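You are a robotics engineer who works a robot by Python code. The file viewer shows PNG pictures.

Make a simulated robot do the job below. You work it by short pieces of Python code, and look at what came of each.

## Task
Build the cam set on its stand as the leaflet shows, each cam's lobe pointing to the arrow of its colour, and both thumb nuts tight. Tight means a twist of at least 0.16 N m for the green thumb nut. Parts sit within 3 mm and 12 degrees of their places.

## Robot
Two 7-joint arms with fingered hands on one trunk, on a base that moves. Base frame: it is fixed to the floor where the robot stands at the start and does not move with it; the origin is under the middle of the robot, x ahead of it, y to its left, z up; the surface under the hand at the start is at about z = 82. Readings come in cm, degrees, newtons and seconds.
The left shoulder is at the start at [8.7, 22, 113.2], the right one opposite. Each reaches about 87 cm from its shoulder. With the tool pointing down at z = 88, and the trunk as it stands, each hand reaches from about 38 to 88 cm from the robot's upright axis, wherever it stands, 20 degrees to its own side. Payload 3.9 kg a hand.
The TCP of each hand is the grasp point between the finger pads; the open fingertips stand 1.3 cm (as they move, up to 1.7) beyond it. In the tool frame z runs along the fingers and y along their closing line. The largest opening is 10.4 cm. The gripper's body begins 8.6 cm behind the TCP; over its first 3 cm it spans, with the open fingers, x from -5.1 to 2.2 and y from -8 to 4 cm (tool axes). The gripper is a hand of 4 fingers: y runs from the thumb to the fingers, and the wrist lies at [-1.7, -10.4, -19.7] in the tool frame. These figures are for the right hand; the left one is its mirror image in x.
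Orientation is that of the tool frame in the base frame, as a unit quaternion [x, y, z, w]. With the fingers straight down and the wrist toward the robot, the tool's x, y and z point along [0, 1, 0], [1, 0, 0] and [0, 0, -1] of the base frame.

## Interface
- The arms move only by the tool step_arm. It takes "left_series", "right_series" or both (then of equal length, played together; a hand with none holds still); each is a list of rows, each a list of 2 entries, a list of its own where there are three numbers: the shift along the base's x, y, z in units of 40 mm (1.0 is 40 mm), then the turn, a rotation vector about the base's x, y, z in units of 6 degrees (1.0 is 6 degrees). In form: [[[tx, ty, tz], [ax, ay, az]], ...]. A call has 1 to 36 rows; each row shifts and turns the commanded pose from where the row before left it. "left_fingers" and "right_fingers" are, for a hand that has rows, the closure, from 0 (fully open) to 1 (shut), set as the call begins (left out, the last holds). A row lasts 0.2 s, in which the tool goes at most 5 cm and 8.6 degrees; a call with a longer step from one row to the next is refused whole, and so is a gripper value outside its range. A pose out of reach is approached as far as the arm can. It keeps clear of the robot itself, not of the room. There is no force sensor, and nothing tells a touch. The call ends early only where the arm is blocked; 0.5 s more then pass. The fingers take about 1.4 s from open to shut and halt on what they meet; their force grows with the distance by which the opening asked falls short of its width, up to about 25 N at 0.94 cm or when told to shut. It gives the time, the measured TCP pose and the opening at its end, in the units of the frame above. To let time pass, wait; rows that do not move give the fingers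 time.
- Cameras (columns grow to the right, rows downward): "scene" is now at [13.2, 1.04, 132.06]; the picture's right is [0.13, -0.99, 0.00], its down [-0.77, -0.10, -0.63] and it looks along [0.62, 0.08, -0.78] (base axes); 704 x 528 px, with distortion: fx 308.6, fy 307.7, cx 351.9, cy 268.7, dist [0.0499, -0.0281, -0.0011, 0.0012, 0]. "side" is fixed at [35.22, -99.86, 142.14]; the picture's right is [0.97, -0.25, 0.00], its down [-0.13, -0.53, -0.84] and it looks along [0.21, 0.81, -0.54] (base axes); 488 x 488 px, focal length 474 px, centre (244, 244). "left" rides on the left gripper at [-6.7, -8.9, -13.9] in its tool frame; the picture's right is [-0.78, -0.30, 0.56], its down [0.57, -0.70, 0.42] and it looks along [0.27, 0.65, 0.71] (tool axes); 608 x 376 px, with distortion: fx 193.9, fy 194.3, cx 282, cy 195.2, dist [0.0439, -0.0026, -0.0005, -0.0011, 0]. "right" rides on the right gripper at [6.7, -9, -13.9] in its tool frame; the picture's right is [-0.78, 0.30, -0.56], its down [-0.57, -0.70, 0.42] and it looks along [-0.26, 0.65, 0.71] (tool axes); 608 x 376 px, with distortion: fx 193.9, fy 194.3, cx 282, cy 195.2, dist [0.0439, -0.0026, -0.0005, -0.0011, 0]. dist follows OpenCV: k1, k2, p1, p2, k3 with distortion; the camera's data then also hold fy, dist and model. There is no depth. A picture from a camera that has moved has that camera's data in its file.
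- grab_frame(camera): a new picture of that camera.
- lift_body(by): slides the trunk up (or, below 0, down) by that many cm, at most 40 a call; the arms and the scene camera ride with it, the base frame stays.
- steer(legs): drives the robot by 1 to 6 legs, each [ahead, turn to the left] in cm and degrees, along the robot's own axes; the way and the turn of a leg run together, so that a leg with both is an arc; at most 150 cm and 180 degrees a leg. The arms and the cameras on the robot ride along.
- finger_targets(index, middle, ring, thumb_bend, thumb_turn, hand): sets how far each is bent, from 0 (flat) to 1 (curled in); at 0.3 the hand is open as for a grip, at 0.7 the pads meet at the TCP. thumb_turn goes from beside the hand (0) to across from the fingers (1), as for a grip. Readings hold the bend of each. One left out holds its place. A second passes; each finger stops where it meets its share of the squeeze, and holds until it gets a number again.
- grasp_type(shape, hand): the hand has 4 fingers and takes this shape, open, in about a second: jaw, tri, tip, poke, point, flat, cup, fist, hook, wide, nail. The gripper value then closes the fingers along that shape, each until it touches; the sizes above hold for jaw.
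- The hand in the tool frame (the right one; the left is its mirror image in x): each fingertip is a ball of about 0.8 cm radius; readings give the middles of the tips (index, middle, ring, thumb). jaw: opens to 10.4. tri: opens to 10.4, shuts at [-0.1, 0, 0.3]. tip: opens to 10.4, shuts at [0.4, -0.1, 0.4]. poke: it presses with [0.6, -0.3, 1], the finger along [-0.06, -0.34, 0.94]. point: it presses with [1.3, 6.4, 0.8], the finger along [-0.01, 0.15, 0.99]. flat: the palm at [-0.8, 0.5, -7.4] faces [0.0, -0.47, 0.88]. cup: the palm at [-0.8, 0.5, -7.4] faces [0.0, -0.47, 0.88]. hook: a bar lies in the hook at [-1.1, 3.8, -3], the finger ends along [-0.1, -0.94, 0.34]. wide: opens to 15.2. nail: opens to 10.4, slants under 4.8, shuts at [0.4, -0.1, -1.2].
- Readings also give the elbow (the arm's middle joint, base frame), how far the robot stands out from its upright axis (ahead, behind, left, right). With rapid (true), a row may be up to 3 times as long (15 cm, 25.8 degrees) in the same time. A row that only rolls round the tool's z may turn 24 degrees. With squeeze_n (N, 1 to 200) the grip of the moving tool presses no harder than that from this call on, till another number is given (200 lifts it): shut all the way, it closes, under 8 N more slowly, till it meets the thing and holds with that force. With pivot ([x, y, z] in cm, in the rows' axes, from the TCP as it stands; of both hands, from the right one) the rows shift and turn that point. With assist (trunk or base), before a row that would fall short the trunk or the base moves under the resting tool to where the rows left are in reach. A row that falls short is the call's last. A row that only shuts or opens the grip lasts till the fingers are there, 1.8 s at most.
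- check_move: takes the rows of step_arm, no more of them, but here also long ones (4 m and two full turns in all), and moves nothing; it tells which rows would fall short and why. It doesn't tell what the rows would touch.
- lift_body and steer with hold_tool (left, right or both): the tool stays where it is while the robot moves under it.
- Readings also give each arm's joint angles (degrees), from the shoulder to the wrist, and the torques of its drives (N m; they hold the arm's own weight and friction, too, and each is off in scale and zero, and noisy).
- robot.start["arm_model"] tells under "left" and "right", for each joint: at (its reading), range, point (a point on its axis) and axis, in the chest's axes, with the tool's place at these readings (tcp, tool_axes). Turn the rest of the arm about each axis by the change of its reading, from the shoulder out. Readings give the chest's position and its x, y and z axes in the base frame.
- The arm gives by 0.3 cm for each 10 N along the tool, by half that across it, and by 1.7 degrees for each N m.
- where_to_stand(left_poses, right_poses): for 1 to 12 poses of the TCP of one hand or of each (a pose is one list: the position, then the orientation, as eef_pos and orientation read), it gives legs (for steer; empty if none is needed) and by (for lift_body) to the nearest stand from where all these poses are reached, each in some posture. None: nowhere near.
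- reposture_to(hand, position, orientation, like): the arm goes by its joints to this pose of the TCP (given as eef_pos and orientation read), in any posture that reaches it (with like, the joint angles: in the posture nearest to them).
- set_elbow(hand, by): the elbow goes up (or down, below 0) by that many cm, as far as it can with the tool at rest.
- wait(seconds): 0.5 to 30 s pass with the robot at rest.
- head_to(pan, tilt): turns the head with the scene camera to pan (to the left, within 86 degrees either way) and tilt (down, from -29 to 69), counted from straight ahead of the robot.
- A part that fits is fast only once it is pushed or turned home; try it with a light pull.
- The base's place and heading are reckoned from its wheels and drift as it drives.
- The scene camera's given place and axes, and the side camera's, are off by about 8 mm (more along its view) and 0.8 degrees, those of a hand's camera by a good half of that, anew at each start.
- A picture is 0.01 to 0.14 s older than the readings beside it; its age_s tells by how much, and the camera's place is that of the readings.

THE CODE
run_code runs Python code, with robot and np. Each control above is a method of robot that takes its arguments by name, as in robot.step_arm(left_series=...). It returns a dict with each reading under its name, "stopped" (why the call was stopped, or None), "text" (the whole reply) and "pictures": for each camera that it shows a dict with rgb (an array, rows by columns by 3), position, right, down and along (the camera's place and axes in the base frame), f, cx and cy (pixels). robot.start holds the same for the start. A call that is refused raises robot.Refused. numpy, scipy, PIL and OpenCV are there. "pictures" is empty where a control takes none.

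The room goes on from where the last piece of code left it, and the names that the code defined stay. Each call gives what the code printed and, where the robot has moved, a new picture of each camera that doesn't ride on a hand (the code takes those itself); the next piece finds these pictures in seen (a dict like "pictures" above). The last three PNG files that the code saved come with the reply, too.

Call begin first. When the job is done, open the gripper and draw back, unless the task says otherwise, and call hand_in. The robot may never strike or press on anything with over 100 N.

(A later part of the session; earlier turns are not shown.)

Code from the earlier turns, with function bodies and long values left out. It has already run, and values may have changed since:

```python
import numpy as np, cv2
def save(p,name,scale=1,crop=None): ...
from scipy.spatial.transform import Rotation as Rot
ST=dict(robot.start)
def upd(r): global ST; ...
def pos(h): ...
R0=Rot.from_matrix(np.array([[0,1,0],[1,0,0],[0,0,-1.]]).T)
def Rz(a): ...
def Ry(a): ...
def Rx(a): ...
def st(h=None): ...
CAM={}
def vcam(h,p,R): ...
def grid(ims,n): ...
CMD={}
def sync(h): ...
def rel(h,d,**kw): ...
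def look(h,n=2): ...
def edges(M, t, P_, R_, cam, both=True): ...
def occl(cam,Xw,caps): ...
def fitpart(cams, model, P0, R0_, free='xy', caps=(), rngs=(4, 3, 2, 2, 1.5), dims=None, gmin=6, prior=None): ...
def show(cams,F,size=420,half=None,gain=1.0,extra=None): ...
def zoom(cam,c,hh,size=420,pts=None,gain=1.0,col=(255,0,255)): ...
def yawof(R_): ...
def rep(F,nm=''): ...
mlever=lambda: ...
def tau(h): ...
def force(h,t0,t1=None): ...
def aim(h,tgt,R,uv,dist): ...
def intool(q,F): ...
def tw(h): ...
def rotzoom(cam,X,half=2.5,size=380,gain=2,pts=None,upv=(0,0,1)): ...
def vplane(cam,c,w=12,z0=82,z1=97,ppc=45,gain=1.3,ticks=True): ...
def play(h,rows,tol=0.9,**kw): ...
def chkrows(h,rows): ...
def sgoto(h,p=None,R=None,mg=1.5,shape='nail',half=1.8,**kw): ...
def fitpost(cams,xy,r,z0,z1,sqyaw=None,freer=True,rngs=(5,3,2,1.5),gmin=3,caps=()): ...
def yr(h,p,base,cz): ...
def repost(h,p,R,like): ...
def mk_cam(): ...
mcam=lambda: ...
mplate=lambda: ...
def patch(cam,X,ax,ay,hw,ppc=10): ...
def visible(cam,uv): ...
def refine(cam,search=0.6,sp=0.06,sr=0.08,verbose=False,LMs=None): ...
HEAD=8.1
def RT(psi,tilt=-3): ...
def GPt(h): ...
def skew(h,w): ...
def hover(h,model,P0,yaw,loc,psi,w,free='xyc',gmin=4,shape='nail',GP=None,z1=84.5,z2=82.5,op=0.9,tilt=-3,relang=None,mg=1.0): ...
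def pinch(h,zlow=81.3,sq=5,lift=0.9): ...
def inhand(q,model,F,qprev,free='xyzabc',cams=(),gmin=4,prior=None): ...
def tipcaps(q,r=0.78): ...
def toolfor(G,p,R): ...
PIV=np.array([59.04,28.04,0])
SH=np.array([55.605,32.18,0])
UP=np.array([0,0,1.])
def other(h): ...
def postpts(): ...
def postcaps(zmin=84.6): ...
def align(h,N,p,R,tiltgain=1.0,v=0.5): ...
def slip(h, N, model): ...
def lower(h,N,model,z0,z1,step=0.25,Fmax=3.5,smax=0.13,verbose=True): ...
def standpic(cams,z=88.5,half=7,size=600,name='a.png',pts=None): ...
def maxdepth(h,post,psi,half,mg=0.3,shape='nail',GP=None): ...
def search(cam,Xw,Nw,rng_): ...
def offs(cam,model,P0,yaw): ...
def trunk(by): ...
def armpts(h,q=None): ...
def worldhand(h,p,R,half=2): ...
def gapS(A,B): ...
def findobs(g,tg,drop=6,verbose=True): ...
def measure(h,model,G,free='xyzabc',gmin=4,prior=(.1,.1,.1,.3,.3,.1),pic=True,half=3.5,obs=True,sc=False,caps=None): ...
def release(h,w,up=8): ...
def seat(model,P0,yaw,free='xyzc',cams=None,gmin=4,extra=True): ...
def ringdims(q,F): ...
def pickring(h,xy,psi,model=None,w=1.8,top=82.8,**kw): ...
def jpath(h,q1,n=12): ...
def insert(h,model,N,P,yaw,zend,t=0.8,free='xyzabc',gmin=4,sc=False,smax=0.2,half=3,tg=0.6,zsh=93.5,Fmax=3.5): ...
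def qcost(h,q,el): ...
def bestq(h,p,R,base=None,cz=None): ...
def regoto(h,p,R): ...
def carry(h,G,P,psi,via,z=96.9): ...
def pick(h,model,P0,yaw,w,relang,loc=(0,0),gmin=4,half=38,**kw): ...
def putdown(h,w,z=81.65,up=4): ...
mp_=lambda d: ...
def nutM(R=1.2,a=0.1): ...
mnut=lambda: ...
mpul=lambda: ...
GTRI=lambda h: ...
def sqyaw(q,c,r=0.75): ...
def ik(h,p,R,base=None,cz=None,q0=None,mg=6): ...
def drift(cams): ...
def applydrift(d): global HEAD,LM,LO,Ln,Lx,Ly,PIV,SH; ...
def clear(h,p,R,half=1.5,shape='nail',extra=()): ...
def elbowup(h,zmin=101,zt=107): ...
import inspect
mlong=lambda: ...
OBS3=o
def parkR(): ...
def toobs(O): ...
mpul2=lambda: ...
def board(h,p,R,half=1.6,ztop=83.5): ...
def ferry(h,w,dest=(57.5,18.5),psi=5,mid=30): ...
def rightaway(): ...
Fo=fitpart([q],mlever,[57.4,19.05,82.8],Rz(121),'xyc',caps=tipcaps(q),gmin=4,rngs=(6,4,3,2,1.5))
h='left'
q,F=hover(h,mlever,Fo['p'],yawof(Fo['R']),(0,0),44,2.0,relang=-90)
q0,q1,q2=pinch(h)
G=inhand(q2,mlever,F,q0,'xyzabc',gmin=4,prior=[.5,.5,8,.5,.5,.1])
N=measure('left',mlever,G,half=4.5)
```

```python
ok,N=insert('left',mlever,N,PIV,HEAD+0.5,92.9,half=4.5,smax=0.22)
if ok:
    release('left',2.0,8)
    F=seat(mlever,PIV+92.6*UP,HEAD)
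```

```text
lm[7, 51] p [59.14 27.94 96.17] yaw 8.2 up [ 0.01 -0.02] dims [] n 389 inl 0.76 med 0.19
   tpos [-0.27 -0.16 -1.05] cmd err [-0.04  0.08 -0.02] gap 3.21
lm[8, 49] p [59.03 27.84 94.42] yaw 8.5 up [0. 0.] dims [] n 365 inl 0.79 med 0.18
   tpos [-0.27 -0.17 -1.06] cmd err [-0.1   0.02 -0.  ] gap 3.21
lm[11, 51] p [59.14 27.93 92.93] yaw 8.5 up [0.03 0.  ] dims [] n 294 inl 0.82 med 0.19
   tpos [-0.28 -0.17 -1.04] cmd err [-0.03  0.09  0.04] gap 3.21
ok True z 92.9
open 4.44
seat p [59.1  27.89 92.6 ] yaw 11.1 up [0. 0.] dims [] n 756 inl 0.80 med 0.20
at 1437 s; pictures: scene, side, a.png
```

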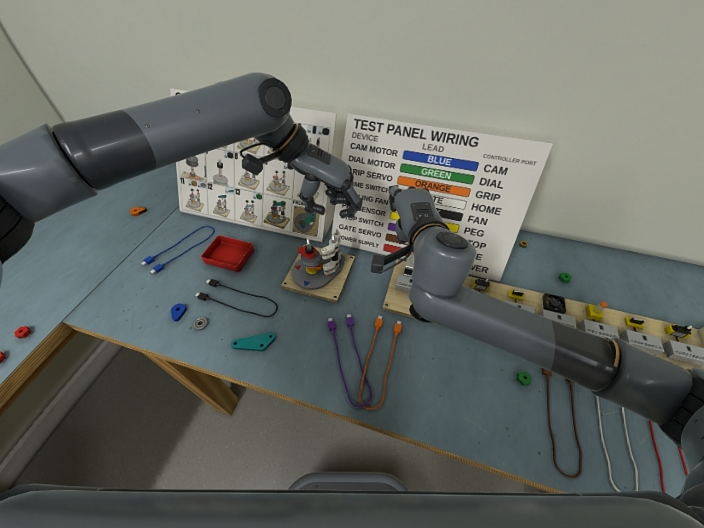

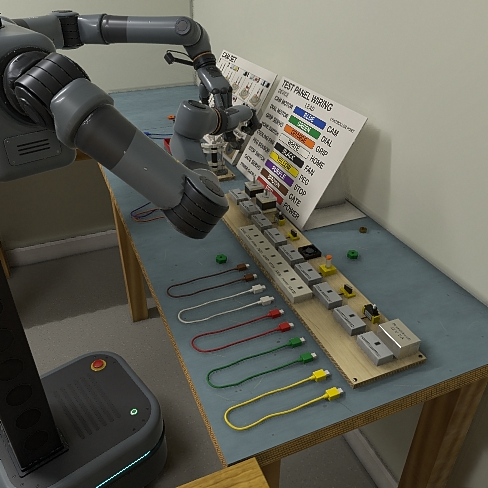

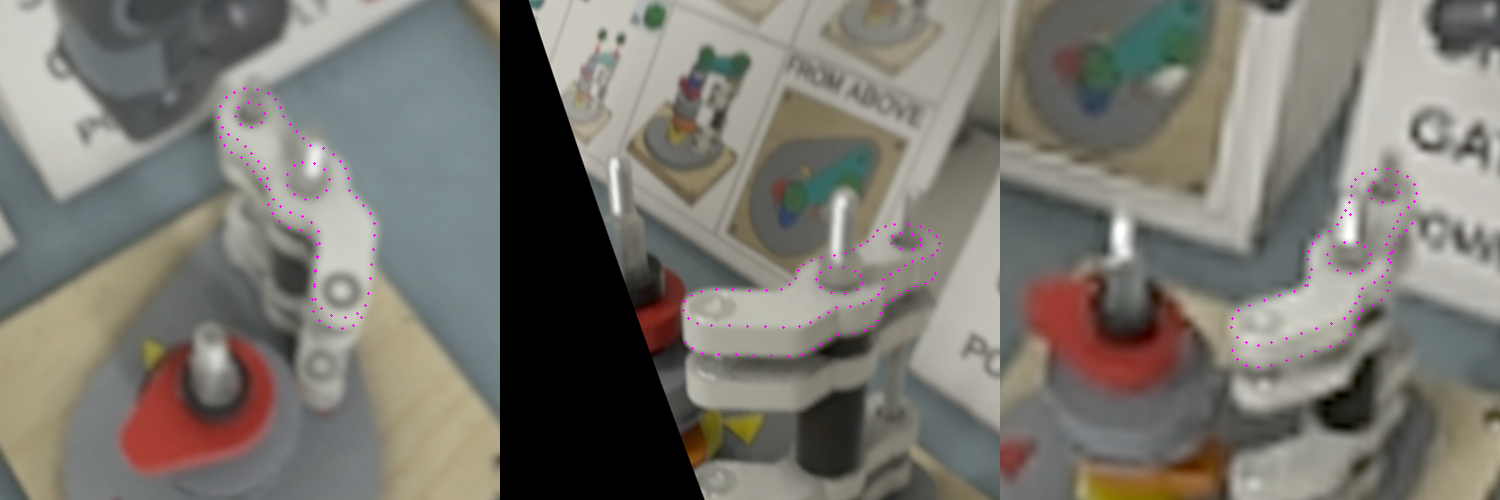

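```python
for cz in(120,128):
    print(cz,bestq('left',np.array([34.6,53.5,81.3]),RT(103),cz=cz),bestq('left',SH+92*UP,RT(80),cz=cz),bestq('left',SH+97*UP,RT(80),cz=cz))
print(clear('left',SH+92*UP,RT(80),2.2))
sgoto('right',CMD['right'][0]+[2,-8,3],v=2);sgoto('right',[73,-6,103],Rz(35)*Ry(-25)*R0,v=2.5)
sgoto('left',[54,36,103],RT(-30),v=2.5);sgoto('left',[48,44,101],RT(20),v=2.5);st()
```

```text
120 (np.float64(0.8251923085855157), array([ 34.51,  74.99, -69.94, 119.78,  34.  , -94.97, 140.36]), array([ 19.05,  48.31, 113.7 ])) (np.float64(2.5134438343343937), array([  78.15,   41.16,  -88.45,  106.85,   54.33, -103.1 ,  138.24]), array([ 36.05,  32.1 , 118.89])) (np.float64(3.0141472614060145), array([  84.11,   44.04,  -87.  ,  109.84,   60.57, -105.04,  137.36]), array([ 36.04,  32.48, 122.33]))
128 (np.float64(0.4377577750104933), array([ 22.93,  62.44, -64.02, 106.34,  21.93, -91.58, 136.79]), array([ 17.65,  45.98, 114.57])) (np.float64(1.5859195223512474), array([ 70.52,  35.91, -92.03,  99.29,  46.2 , -98.12, 139.45]), array([ 35.6,  30.9, 122.1])) (np.float64(2.131760003410788), array([  75.27,   39.33,  -89.89,  104.44,   51.19, -101.34,  138.83]), array([ 35.96,  31.72, 125.1 ]))
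{'leaf': 12.62, 'shaft': -0.09, 'piv': 2.71, 'guide': 5.26, 'low': 92.42, 'wall': 25.56}
left [ 48.    44.02 100.99] [0.57 0.82 0.02 0.02] w 2.85 q [64.7, 92.8, -74.7, 133.6, 49.8, -52.2, 69.5] elb [3.67, 51.86, 126.4]
right [ 73.04  -6.05 103.01] [0.45 0.87 0.19 0.1 ] w 2.85 q [-22.9, 104.2, -1.1, 123.3, 5.5, -17.3, 92.9] elb [37.04, -42.31, 126.7]
base [8.07, 0.53, 25.1] chest [8.02, 0.05, 120.55] t 1444.5
at 1444 s; pictures: scene, side
```

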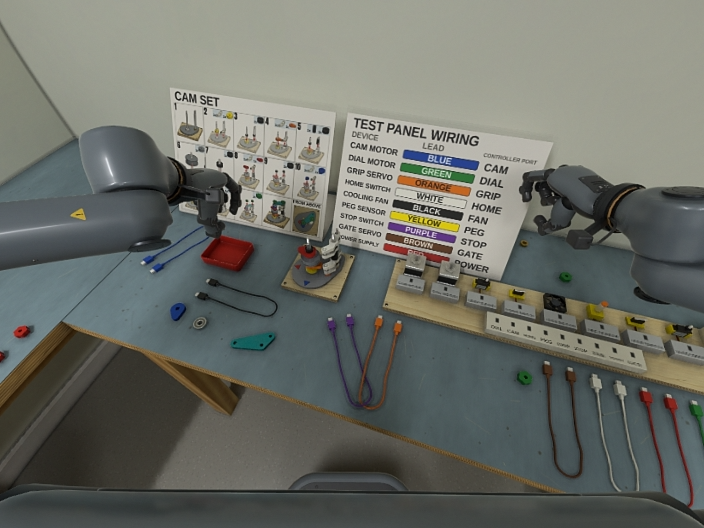

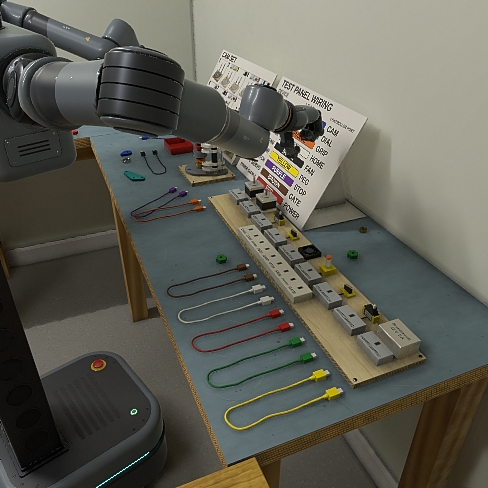

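```python
trunk(8)
h='left'
sgoto(h,[42,50,94],RT(60),v=2);st(h);sgoto(h,[35.5,53.5,88],RT(102),v=2);st(h)
q,F=hover(h,mcam,[34.57,53.52,82.8],-149.5,(0,0),103,2.9,relang=-118);st(h)
save(grid([zoom(q,(283,228),80,500,gain=1.6)]+show([q],F,500,38,1.6),2),'a.png')
```

```text
left [ 48.04  44.03 100.97] [0.57 0.82 0.02 0.01] w 2.85 q [57.0, 86.5, -80.8, 128.2, 33.3, -47.2, 77.2] elb [5.12, 52.86, 130.99]
right [ 73.05  -6.05 102.96] [0.45 0.87 0.19 0.1 ] w 2.85 q [-5.8, 86.8, -24.3, 118.7, -2.8, -20.0, 83.8] elb [37.27, -42.59, 125.57]
base [8.07, 0.53, 25.1] chest [7.99, -0.1, 128.78] t 1446.4
left [41.93 50.04 94.05] [0.26 0.96 0.03 0.01] w 2.85 q [45.9, 81.5, -81.4, 124.3, 22.1, -70.3, 113.1] elb [5.13, 52.4, 127.44]
base [8.07, 0.53, 25.1] chest [7.99, 0.11, 129.14] t 1448.1
left [35.49 53.54 87.9 ] [-0.11  0.99  0.03 -0.  ] w 2.85 q [40.1, 72.8, -78.6, 115.5, 33.9, -91.3, 142.9] elb [6.76, 51.66, 123.05]
base [8.07, 0.53, 25.1] chest [8.06, -0.03, 129.25] t 1449.9
hover p [34.8  53.41 82.8 ] yaw -148.5 up [0. 0.] dims [] n 146 inl 0.90 med 0.14
psi 104.0
centred [-0.04  0.03 -0.  ] p [34.84 53.4  82.8 ] yaw -148.8 up [0. 0.] dims [] n 126 inl 0.86 med 0.15
left [34.29 53.5  82.35] [-0.12  0.99  0.03 -0.01] w 3.75 q [36.2, 67.6, -80.6, 108.2, 30.1, -87.7, 145.6] elb [7.05, 50.85, 120.19]
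base [8.07, 0.53, 25.1] chest [8.07, -0.03, 129.25] t 1452.2
at 1452 s; pictures: scene, side, a.png
```

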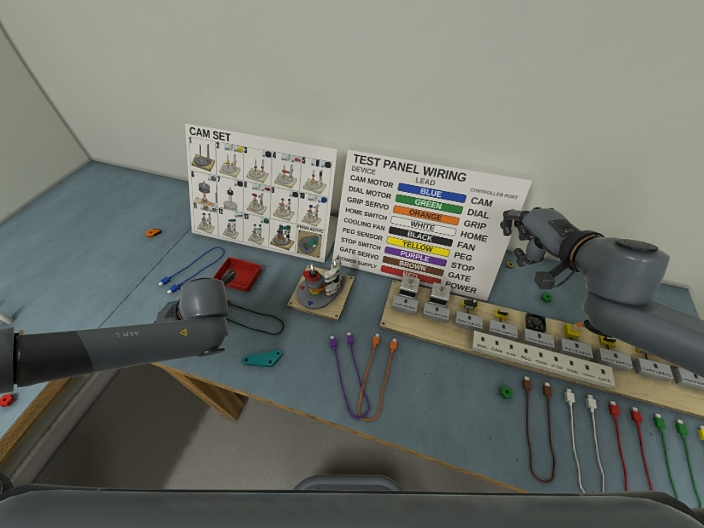

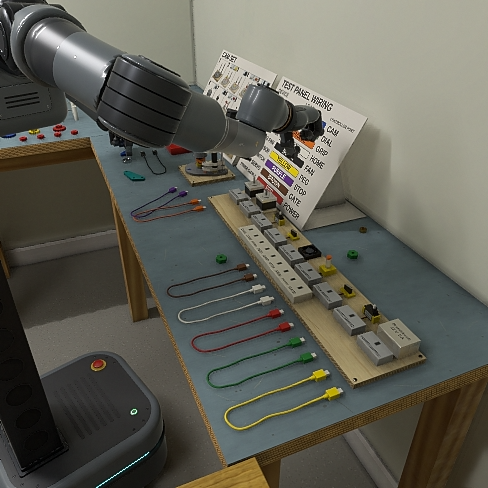

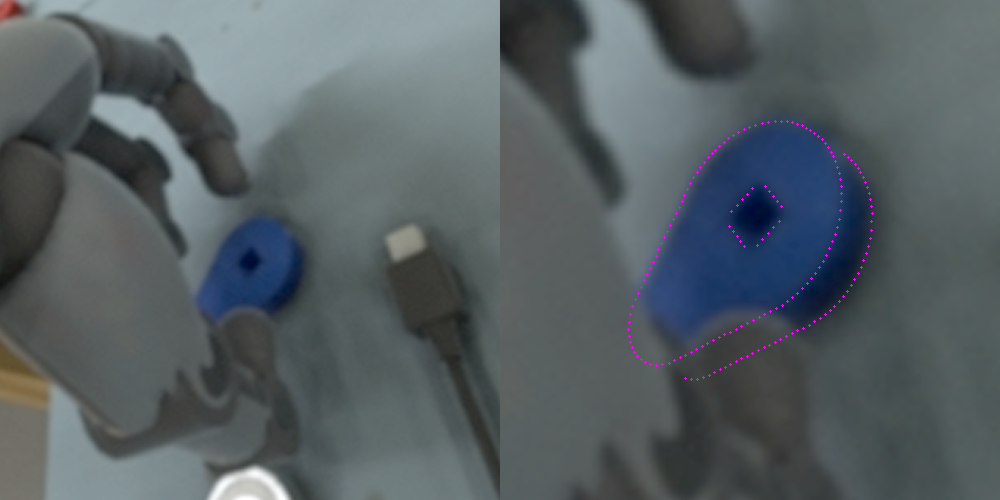

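```python
q0,q1,q2=pinch(h)
G=inhand(q2,mcam,F,q0,'xyzabc',gmin=4,prior=[.5,.5,8,.5,.5,.1]);rep(G);print(G['tpos'],q2['tips'][[0,3]].tolist())
save(grid([zoom(x,(284,226),38,380,gain=1.5) for x in(q0,q1,q2)]+show([q2],G,380,38,1.5),4),'a.png')
```

```text
touch [-2.  -2.7  9. ] z 81.62
tip gap 4.08 4.11
 p [34.57 53.49 83.02] yaw -148.4 up [0.05 0.03] dims [] n 82 inl 0.90 med 0.12
[-0.26 -0.   -0.85] [[-0.89, 1.71, -1.11], [0.0, -2.29, -1.36]]
at 1459 s; pictures: scene, side, a.png
```

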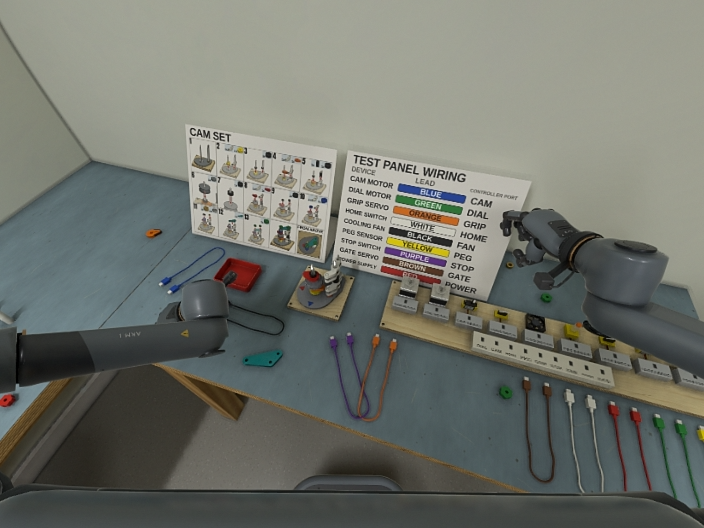

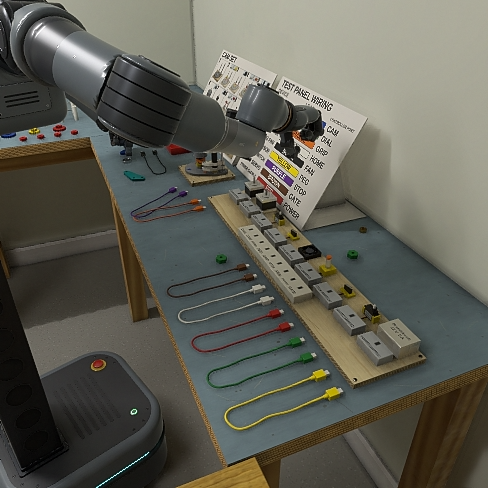

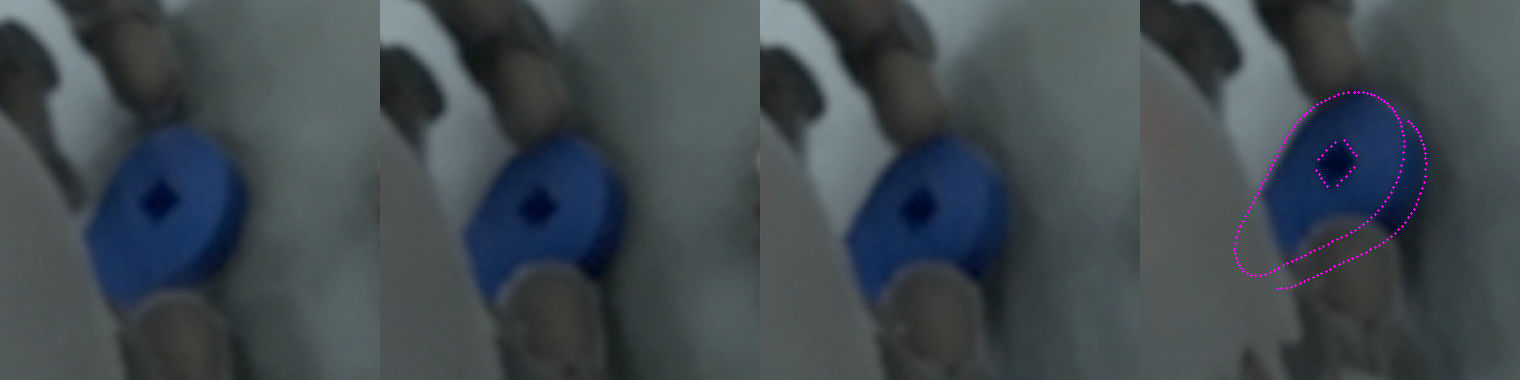

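```python
G['tpos']=np.array([-.35,-.12,-1.03]);G['tR']=q2['tR'].inv()*Rz(-148.5)
rel('left',[0.5,0,3.5],v=0.8);print(tw('left'))
carry('left',G,SH,Rz(HEAD+180),[([42,48,89],90),([48,41,98],80)]);st()
o=findobs('right',SH+95.5*UP,drop=4);print(o and o[0])
N=measure('left',mcam,G,obs=False,sc=True)
```

```text
4.11
[59.5, 35.2, -76.7, 101.2, 35.9, -108.3, 130.1] [24.77, 43.43, 118.11] 4.16
left [55.53 32.14 95.74] [0.09 1.   0.03 0.  ] w 2.26 q [59.5, 35.2, -76.7, 101.2, 35.9, -108.3, 130.1] elb [24.77, 43.43, 118.11]
right [ 73.05  -5.97 102.94] [0.45 0.86 0.19 0.1 ] w 2.85 q [-5.7, 86.8, -24.3, 118.7, -2.8, -20.0, 83.8] elb [36.85, -42.66, 125.92]
base [8.07, 0.53, 25.1] chest [8.06, 0.02, 128.82] t 1467.2
[]
None
lm[42, 105] p [55.79 31.82 97.05] yaw -169.2 up [0.09 0.08] dims [] n 143 inl 0.77 med 0.19
   tpos [-0.46 -0.28 -1.26] cmd err [ 0.    0.   -0.04] gap 4.16
at 1467 s; pictures: scene, side, a.png
```

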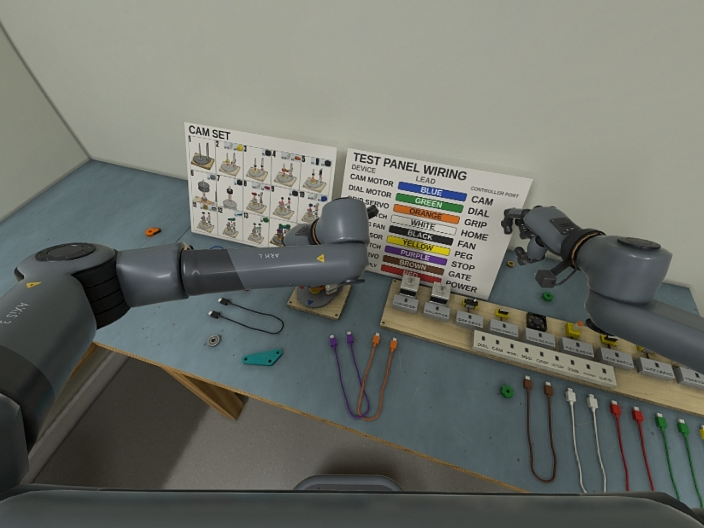

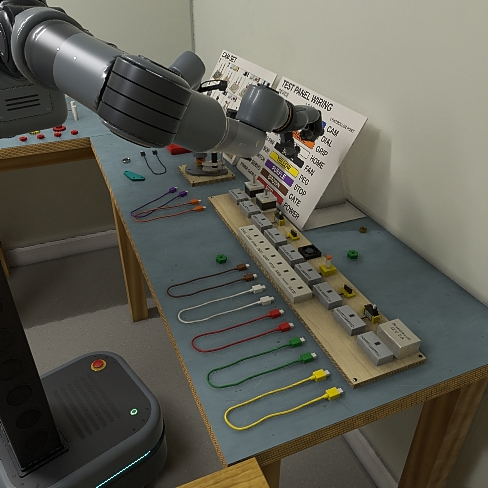

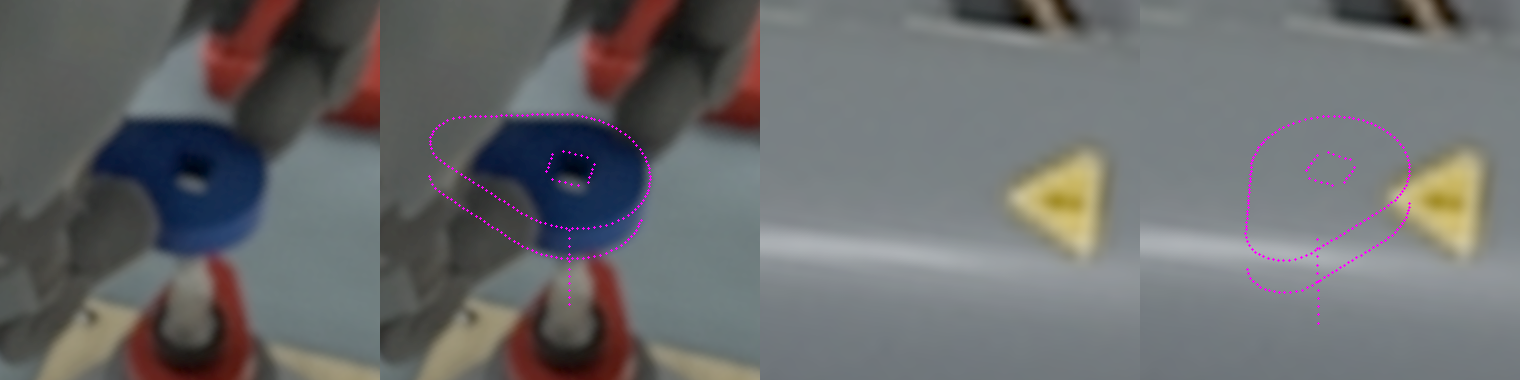

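```python
def findobs2(g,tg,drop=4,yaws=range(-10,100,10),pis=(-35,-50,-65),rolls=(0,-20),ds=(18,22,27),pix=((120,150),(60,230),(150,260)),gmin_=3.5):
    h=other(g);H=worldhand(h,*CMD[h]);A=armpts(h);B=np.vstack([H,A]);B=np.vstack([B,B-[0,0,drop,0]]);out=[]
    ring=np.array(tg)+np.array([[1.3*np.cos(a),1.3*np.sin(a),z] for a in np.arange(0,6.2,.785) for z in(0,-.8)])
    own=CMD[h][0]+CMD[h][1].apply(CAM[h][0])-tg;own/=np.linalg.norm(own)
    for y in yaws:
      for pi in pis:
        for ro in rolls:
          for d in ds:
            for px in pix:
                R=Rz(y)*Ry(pi)*Rx(ro)*R0;p=aim(g,tg,R,px,d);o=clear(g,p,R)
                if min(v for k,v in o.items() if k!='low')<4 or o['low']<89.5: continue
                W=worldhand(g,p,R);gp=gapS(W,B)
                if gp<gmin_: continue
                cam=vcam(g,p,R);vis=1-occl(cam,ring,[(x[:3],x[3]) for x in np.vstack([H,A,W[:-1]])]).mean();dv=cam['position']-tg;an=np.degrees(np.arccos(own@dv/np.linalg.norm(dv)))
                out.append((vis*2-d*0.03+min(an,60)/60+min(gp,6)*.05,p,R,(y,pi,ro,d,px,round(vis,2),round(an),round(gp,1))))
    out.sort(key=lambda t:-t[0]);res=[]
    for s,p,R,info in out[:60]:
        q,e,el=ik(g,p,R,q0=ST[g+'_joint angles'])
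        if e>0.1 or abs(q[5])<15: continue
        gp=gapS(np.vstack([worldhand(g,p,R),armpts(g,q)]),B)
        if gp<gmin_ or el[2]<96: continue
        res.append((p,R));print(round(s,2),info,p.round(1),q.round(),el.round(),round(gp,1))
        if len(res)>=5: break
    return res
rs=findobs2('right',SH+95.5*UP)
```

```text
2.57 (80, -65, 0, 18, (120, 150), np.float64(1.0), 54, np.float64(4.1)) [69.  29.5 96.9] [ 28.  14. -32.  52. -19.  44.  46.] [ 24. -26. 105.] 4.1
2.47 (30, -65, 0, 27, (120, 150), np.float64(1.0), 75, np.float64(5.5)) [56.7 13.1 96.5] [ -14.   27.  -36.  102. -117.  -40.  132.] [  2. -34. 103.] 5.5
2.45 (80, -65, 0, 22, (120, 150), np.float64(1.0), 54, np.float64(4.3)) [69.8 25.5 96.8] [ 26.  19. -32.  56. -18.  46.  47.] [ 23. -29. 105.] 4.3
2.45 (-10, -65, 0, 27, (120, 150), np.float64(1.0), 100, np.float64(5.2)) [44.3 16.9 96.5] [  -0.    1.  -66.   78.  -99. -104.  100.] [  8. -20. 100.] 5.2
2.44 (0, -65, 0, 27, (120, 150), np.float64(1.0), 94, np.float64(4.9)) [47.1 15.1 96.5] [  -5.   11.  -62.   89. -102.  -89.  103.] [  6. -25. 100.] 4.9
at 1467 s; pictures: none, as the robot has not moved
```

```python
rs2=findobs2('right',SH+95.5*UP,yaws=range(30,70,10),pis=(-35,-45),rolls=(0,),ds=(25,28,32),pix=((120,150),(80,130),(160,130)))
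```

```text
2.38 (30, -45, 0, 28, (160, 130), np.float64(1.0), 69, np.float64(4.4)) [55.  13.2 95.6] [ -9.  34. -47. 114. -71. -44.  94.] [  4. -37. 104.] 4.4
2.36 (40, -45, 0, 28, (160, 130), np.float64(1.0), 63, np.float64(4.1)) [58.3 13.4 95.6] [-12.  31. -35. 111. -69. -22.  90.] [  3. -36. 103.] 4.1
2.34 (30, -45, 0, 32, (160, 130), np.float64(1.0), 69, np.float64(6.5)) [52.4 10.2 96.1] [-18.  37. -45. 119. -77. -42.  96.] [ -0. -38. 105.] 6.5
2.34 (40, -45, 0, 32, (160, 130), np.float64(1.0), 63, np.float64(7.2)) [56.2 10.  96.1] [-22.  31. -29. 116. -75. -16.  93.] [ -2. -36. 104.] 7.2
2.17 (30, -45, 0, 32, (120, 150), np.float64(0.94), 60, np.float64(5.1)) [ 54.6   9.7 100.7] [-13.  43. -45. 127. -64. -47.  88.] [  3. -40. 106.] 5.1
at 1467 s; pictures: none, as the robot has not moved
```

```python
O=rs2[2]
upd(robot.set_elbow(hand='right',by=-9));sync('right')
sgoto('right',[64,-2,100],Rz(32)*Ry(-35)*R0,v=2);st('right');sgoto('right',O[0]+[2,-4,1],O[1],v=2);st('right');sgoto('right',*O,v=1.5);elbowup('right',100,104);st()
N=measure('left',mcam,G)
```

```text
right [ 64.01  -1.84 100.07] [0.46 0.83 0.26 0.14] w 2.85 q [-25.1, 37.2, -14.0, 130.8, -12.7, -28.9, 42.5] elb [22.01, -36.39, 106.9]
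base [8.07, 0.53, 25.1] chest [8.01, 0.06, 128.82] t 1470.1
right [54.46  6.35 97.1 ] [0.46 0.8  0.33 0.19] w 2.85 q [-43.6, -3.7, -26.2, 124.1, -49.1, -4.1, 33.9] elb [5.37, -20.15, 105.65]
base [8.07, 0.53, 25.1] chest [8.03, -0.01, 128.94] t 1472.0
left [55.53 32.15 95.75] [0.09 1.   0.03 0.  ] w 2.26 q [59.5, 35.3, -76.6, 101.3, 36.0, -108.4, 130.0] elb [24.91, 43.23, 118.0]
right [52.35 10.28 96.13] [0.46 0.8  0.33 0.19] w 2.85 q [-34.6, 12.4, -29.8, 118.5, -91.1, -17.2, 89.3] elb [11.65, -27.08, 103.85]
base [8.07, 0.53, 25.1] chest [7.99, 0.14, 128.59] t 1474.2
lm[42, 72] p [55.69 32.08 96.72] yaw -172.7 up [0.06 0.04] dims [] n 213 inl 0.82 med 0.13
   tpos [-0.32 -0.06 -0.93] cmd err [ 0.    0.01 -0.06] gap 4.16
at 1474 s; pictures: scene, side, a.png
```

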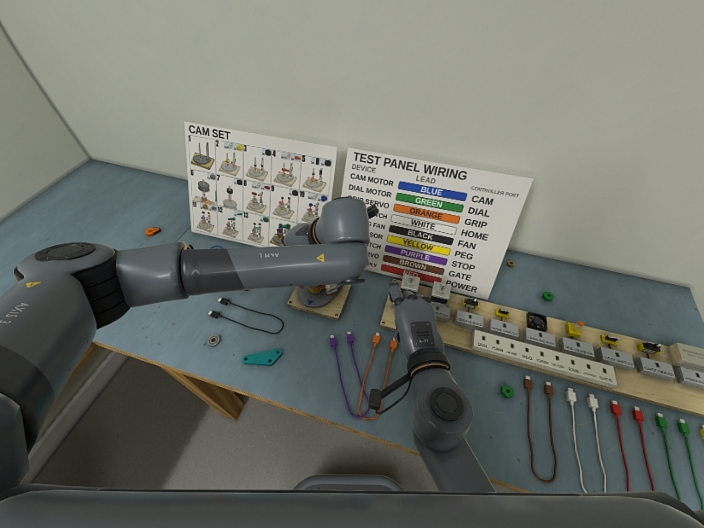

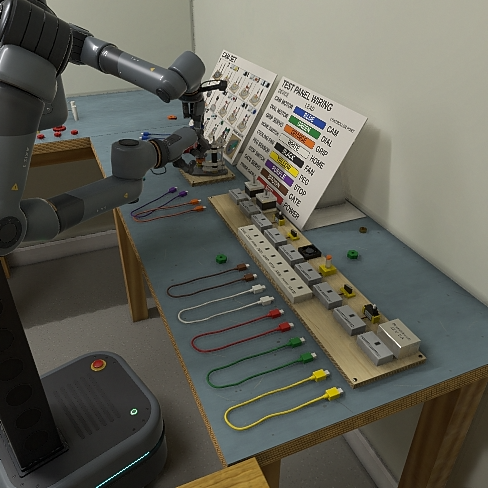

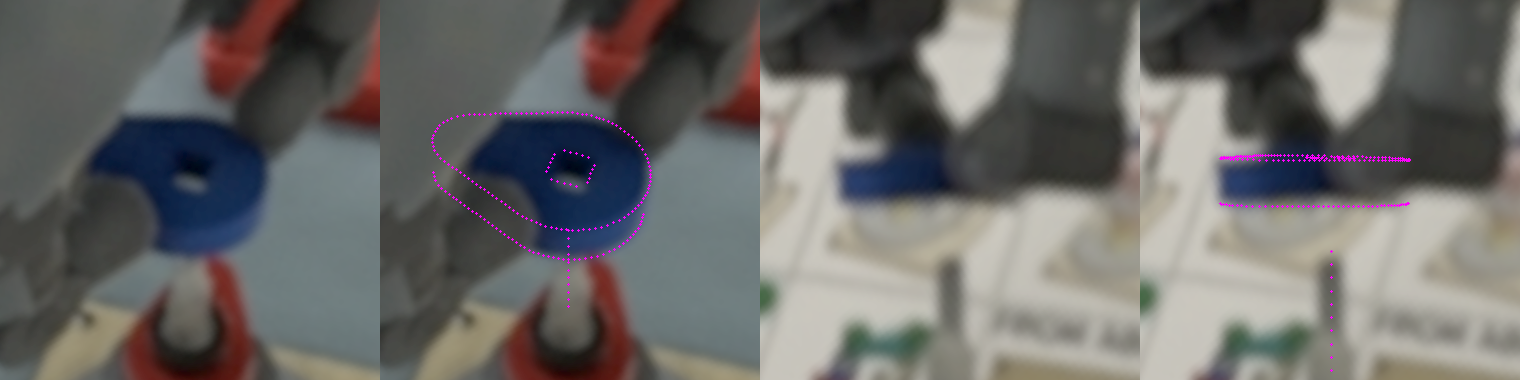

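```python
upd(robot.set_elbow(hand='left',by=4));print(pos('left')-CMD['left'][0],ST['left_joint angles'],tw('left'))
N=measure('left',mcam,N,pic=False)
ok,N=insert('left',mcam,N,SH,HEAD+180,93.1)
```

```text
[ 0.14 -0.1  -0.09] [67.2, 37.7, -84.6, 102.5, 43.8, -104.1, 135.6] 4.16
lm[41, 74] p [55.69 32.08 96.71] yaw -172.4 up [0.07 0.04] dims [] n 208 inl 0.86 med 0.13
   tpos [-0.31 -0.05 -0.91] cmd err [ 0.01 -0.01 -0.04] gap 4.16
lm[40, 74] p [55.61 32.06 96.14] yaw -173.5 up [ 0.06 -0.01] dims [] n 214 inl 0.75 med 0.17
   tpos [-0.24 -0.06 -0.89] cmd err [ 0.01  0.01 -0.04] gap 4.11
lm[39, 72] p [55.77 32.08 95.29] yaw -163.9 up [ 0.2  -0.04] dims [] n 208 inl 0.80 med 0.23
   tpos [-0.29  0.05 -0.94] cmd err [ 0.04 -0.05  0.2 ] gap 3.93
STUCK at 95.0
at 1479 s; pictures: scene, side, a.png
```

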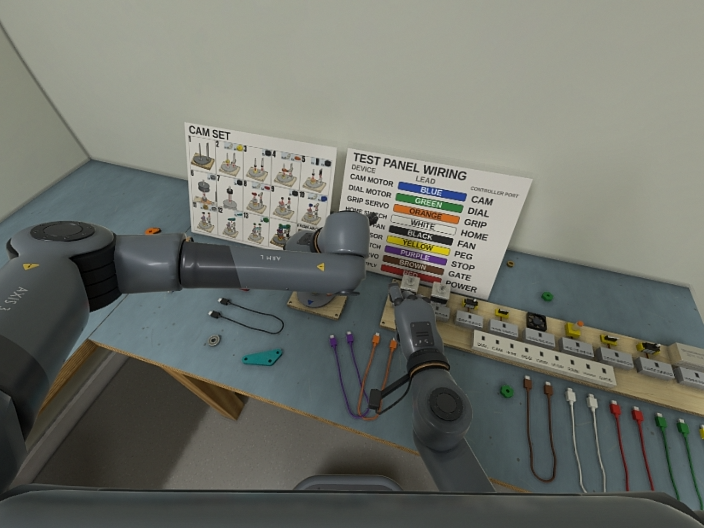

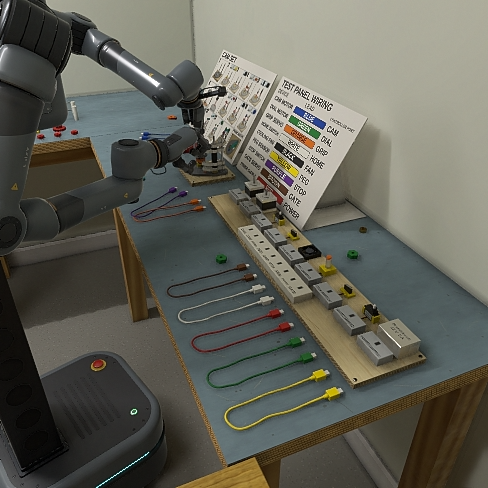

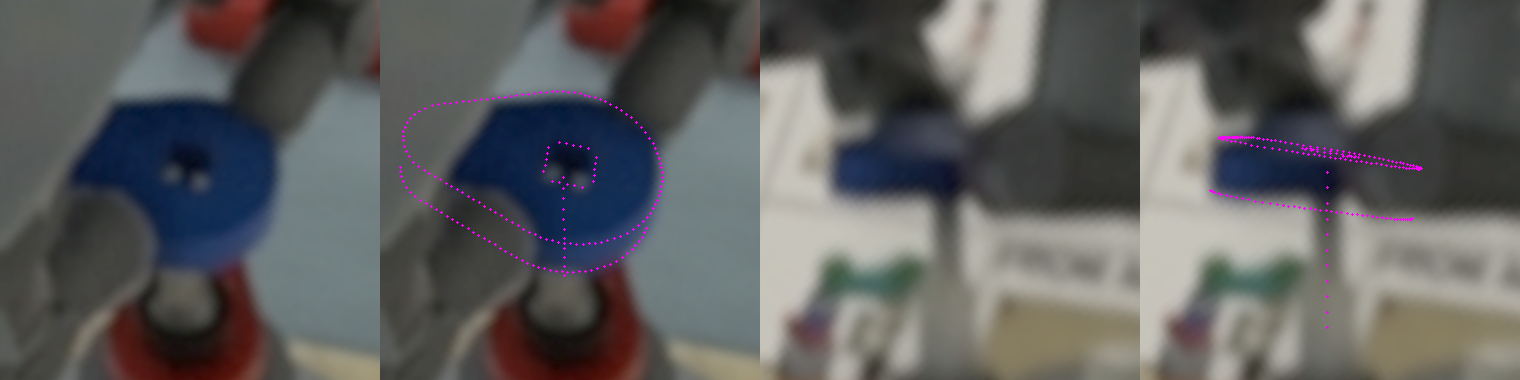

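```python
t1=tau('left');rel('left',[0,0,0.2],v=0.2,quiet=True);print(force('left',t1),tw('left'))
q=refine(look('left',4));o=refine(look('right',4));print(o['position'],q['tp']-CMD['left'][0],q['tips'][[0,3]])
P0=np.array([*SH[:2],95.3]);res=[]
def handcaps(q):
    return [(x[:3],x[3]) for x in worldhand('left',q['tp'],q['tR'],2.05)] if 'half' in inspect.signature(worldhand).parameters else [(x[:3],x[3]) for x in worldhand('left',q['tp'],q['tR'])]
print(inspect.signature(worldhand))
for rv in[(0,0),(.13,-.09),(.15,0),(0,.15)]:
    Fi=fitpart([q],mcam,P0,Rot.from_rotvec([*rv,0])*Rz(HEAD+180),'xyabc',caps=tipcaps(q),gmin=4,rngs=(3,2,1.5),prior=(.1,.1,.3,.3,.1));rep(Fi);res.append(Fi)
Fi=res[1]
ims=[]
for c in(q,o): ims+=[rotzoom(c,P0-.4*UP,3,380,2),rotzoom(c,P0-.4*UP,3,380,2,pts=np.vstack([Fi['p']+Fi['R'].apply(edges(Fi['M'],Fi['t'],Fi['p'],Fi['R'],c)[0]),postpts()]))]
save(grid(ims,4),'a.png')
```

```text
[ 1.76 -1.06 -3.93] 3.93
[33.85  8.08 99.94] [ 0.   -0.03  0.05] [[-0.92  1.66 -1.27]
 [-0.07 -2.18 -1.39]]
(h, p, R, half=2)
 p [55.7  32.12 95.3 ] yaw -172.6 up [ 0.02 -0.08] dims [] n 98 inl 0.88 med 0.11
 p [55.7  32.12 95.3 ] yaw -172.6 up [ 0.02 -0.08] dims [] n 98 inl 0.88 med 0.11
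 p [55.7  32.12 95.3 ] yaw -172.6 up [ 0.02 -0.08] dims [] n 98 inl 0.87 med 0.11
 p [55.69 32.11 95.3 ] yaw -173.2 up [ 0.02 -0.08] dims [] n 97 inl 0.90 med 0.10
at 1479 s; pictures: scene, side, a.png
```

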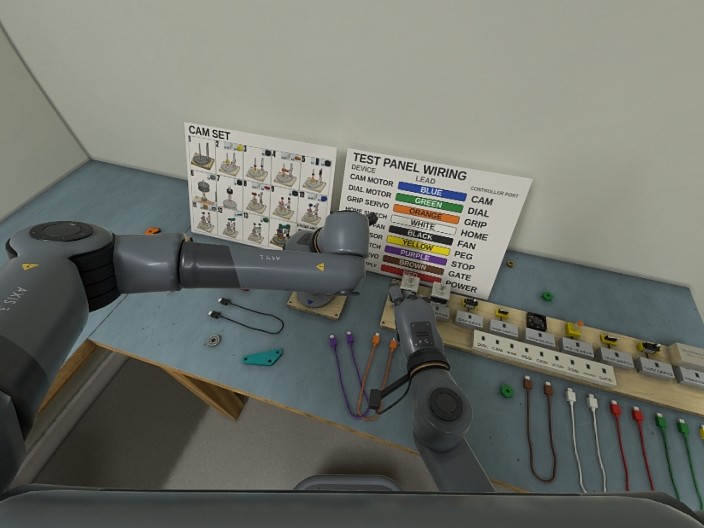

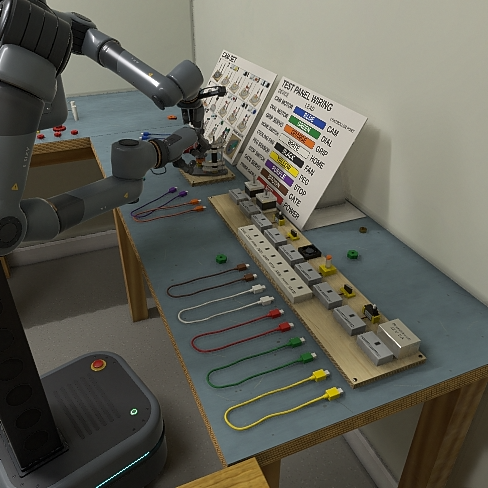

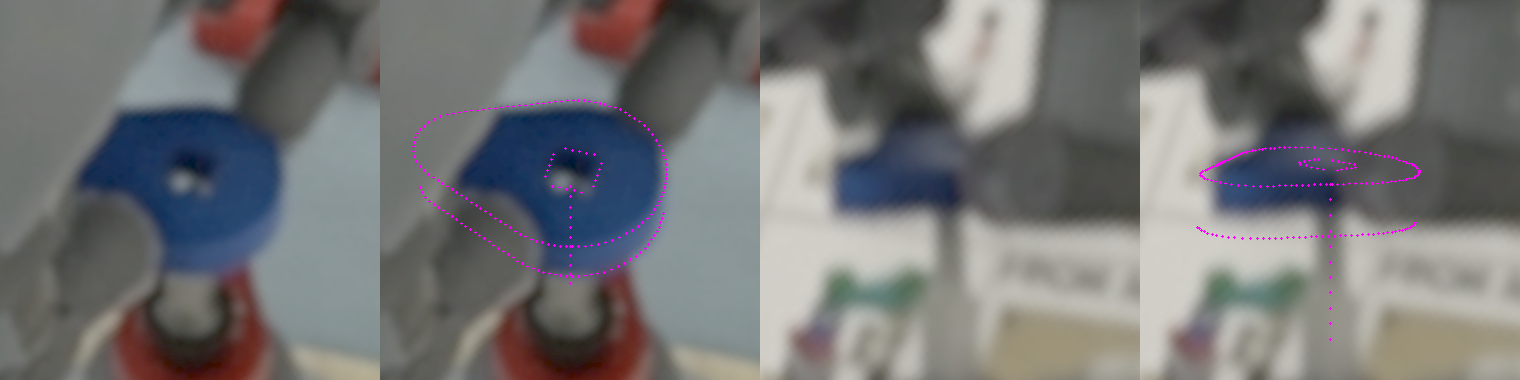

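```python
rel('left',[0,0,0.8],v=0.3);print(tw('left'));rel('left',[0,0,1.5],v=0.8)
qb=look('left',3)
sgoto('right',O[0]+[3,-5,2],O[1],v=2);sgoto('right',[64,-2,100],Rz(32)*Ry(-35)*R0,v=2);st('right')
R_=Rz(-70)*CMD['left'][1];Rblue=CMD['left'][1];sgoto('left',CMD['left'][0],R_,v=1,w=4);print(tw('left'));st('left')
o=findobs('right',SH+97.5*UP,drop=1);print(o[0]);toobs(o);st('right')
G2=dict(G);G2['tpos']=np.array([-.4,-.2,-1.2])
N=measure('left',mcam,G2)
```

```text
3.96
right [63.91 -2.16 99.87] [0.46 0.83 0.26 0.14] w 2.85 q [-23.9, 51.8, -17.2, 128.0, -27.2, -26.8, 69.6] elb [25.71, -40.42, 111.05]
base [8.07, 0.53, 25.1] chest [8.03, 0.06, 128.65] t 1484.7
3.96
left [55.46 32.24 96.56] [0.63 0.78 0.01 0.05] w 2.29 q [69.9, 64.5, -96.2, 118.4, 24.3, -47.1, 90.0] elb [16.61, 50.82, 127.93]
base [8.07, 0.53, 25.1] chest [7.99, -0.08, 128.32] t 1488.7
[(60, -35, 21, np.float64(0.94), 40, np.float64(8.4)), (50, -35, 18, np.float64(0.94), 34, np.float64(6.2)), (60, -25, 18, np.float64(0.94), 36, np.float64(6.6))]
[ 67.39  23.01 100.14]
right [ 67.43  23.03 100.21] [0.25 0.92 0.29 0.08] w 2.85 q [28.6, 45.8, -52.1, 102.0, -2.8, -20.1, 56.9] elb [45.19, -26.66, 111.24]
base [8.07, 0.53, 25.1] chest [7.93, 0.09, 128.76] t 1493.0
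lm[57, 32] p [55.23 31.86 97.65] yaw 113.9 up [-0.03  0.03] dims [] n 193 inl 0.90 med 0.13
   tpos [-0.34 -0.17 -1.03] cmd err [-0.07 -0.01 -0.01] gap 3.96
at 1493 s; pictures: scene, side, a.png
```

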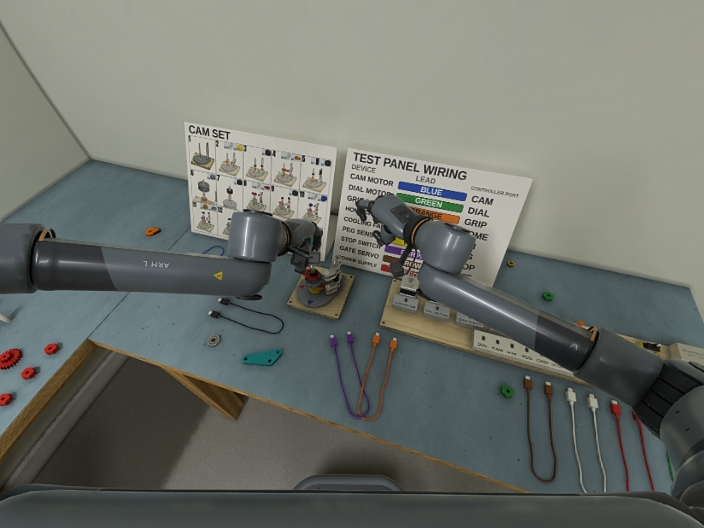

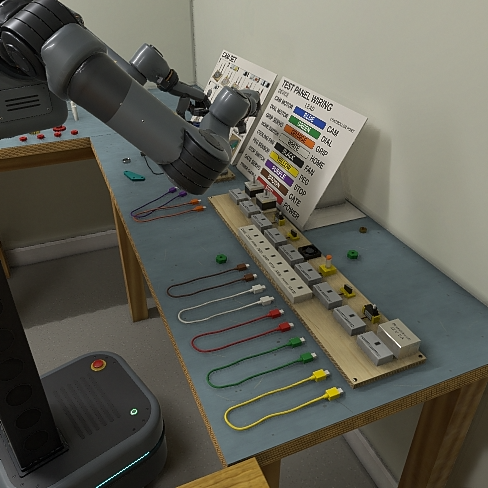

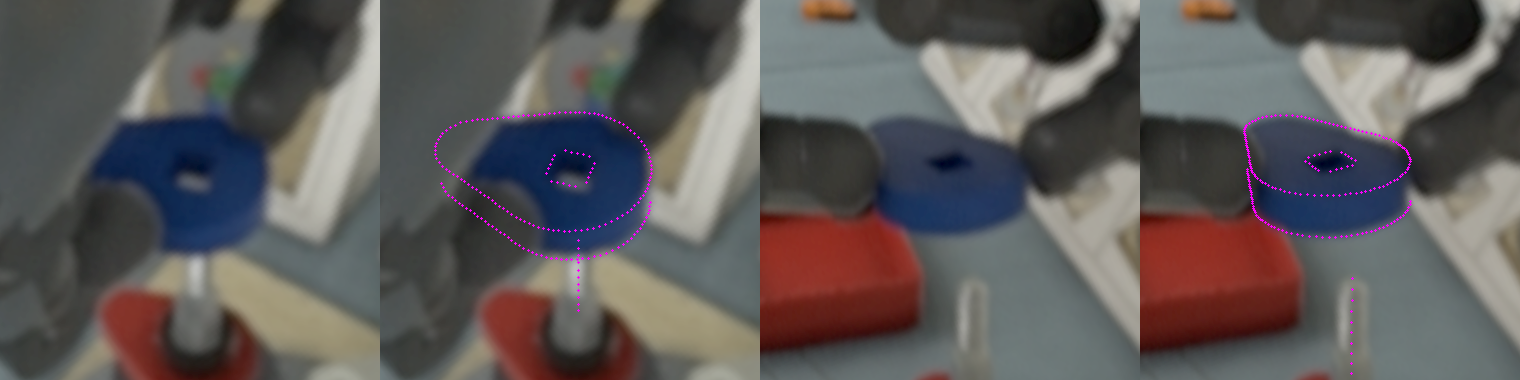

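```python
h='left';yw=115
align(h,N,SH+96.15*UP,Rz(yw),0.7);N=measure(h,mcam,N,pic=False)
if np.linalg.norm((N['p']-SH)[:2])>0.1: align(h,N,SH+96.1*UP,Rz(yw),0.4);N=measure(h,mcam,N,pic=False)
align(h,N,SH+95.9*UP,Rz(yw),0.4)
ok,z=lower(h,N,mcam,95.9,94.6,0.25,smax=0.2,verbose=True)
N=measure(h,mcam,N,half=3)
```

```text
lm[55, 30] p [55.75 32.04 96.16] yaw 113.6 up [-0.01  0.03] dims [] n 191 inl 0.88 med 0.15
   tpos [-0.35 -0.17 -1.05] cmd err [-0.    0.   -0.01] gap 3.96
95.65 [0. 0. 0.] slip 0.01 inl 0.87
95.40 [ 1.  -0.1 -1.1] slip 0.01 inl 0.85
95.15 [ 0.9 -0.4 -1.2] slip 0.01 inl 0.88
94.90 [ 1.9 -0.  -1.8] slip 0.01 inl 0.82
94.65 [ 2.  -0.4 -2. ] slip 0.01 inl 0.78
94.60 [ 1.7 -0.2 -2.2] slip 0.03 inl 0.79
lm[51, 27] p [55.75 31.97 94.63] yaw 115.7 up [ 0.02 -0.  ] dims [] n 182 inl 0.85 med 0.14
   tpos [-0.33 -0.15 -1.04] cmd err [ 0.05 -0.09  0.02] gap 3.96
at 1499 s; pictures: scene, side, a.png
```

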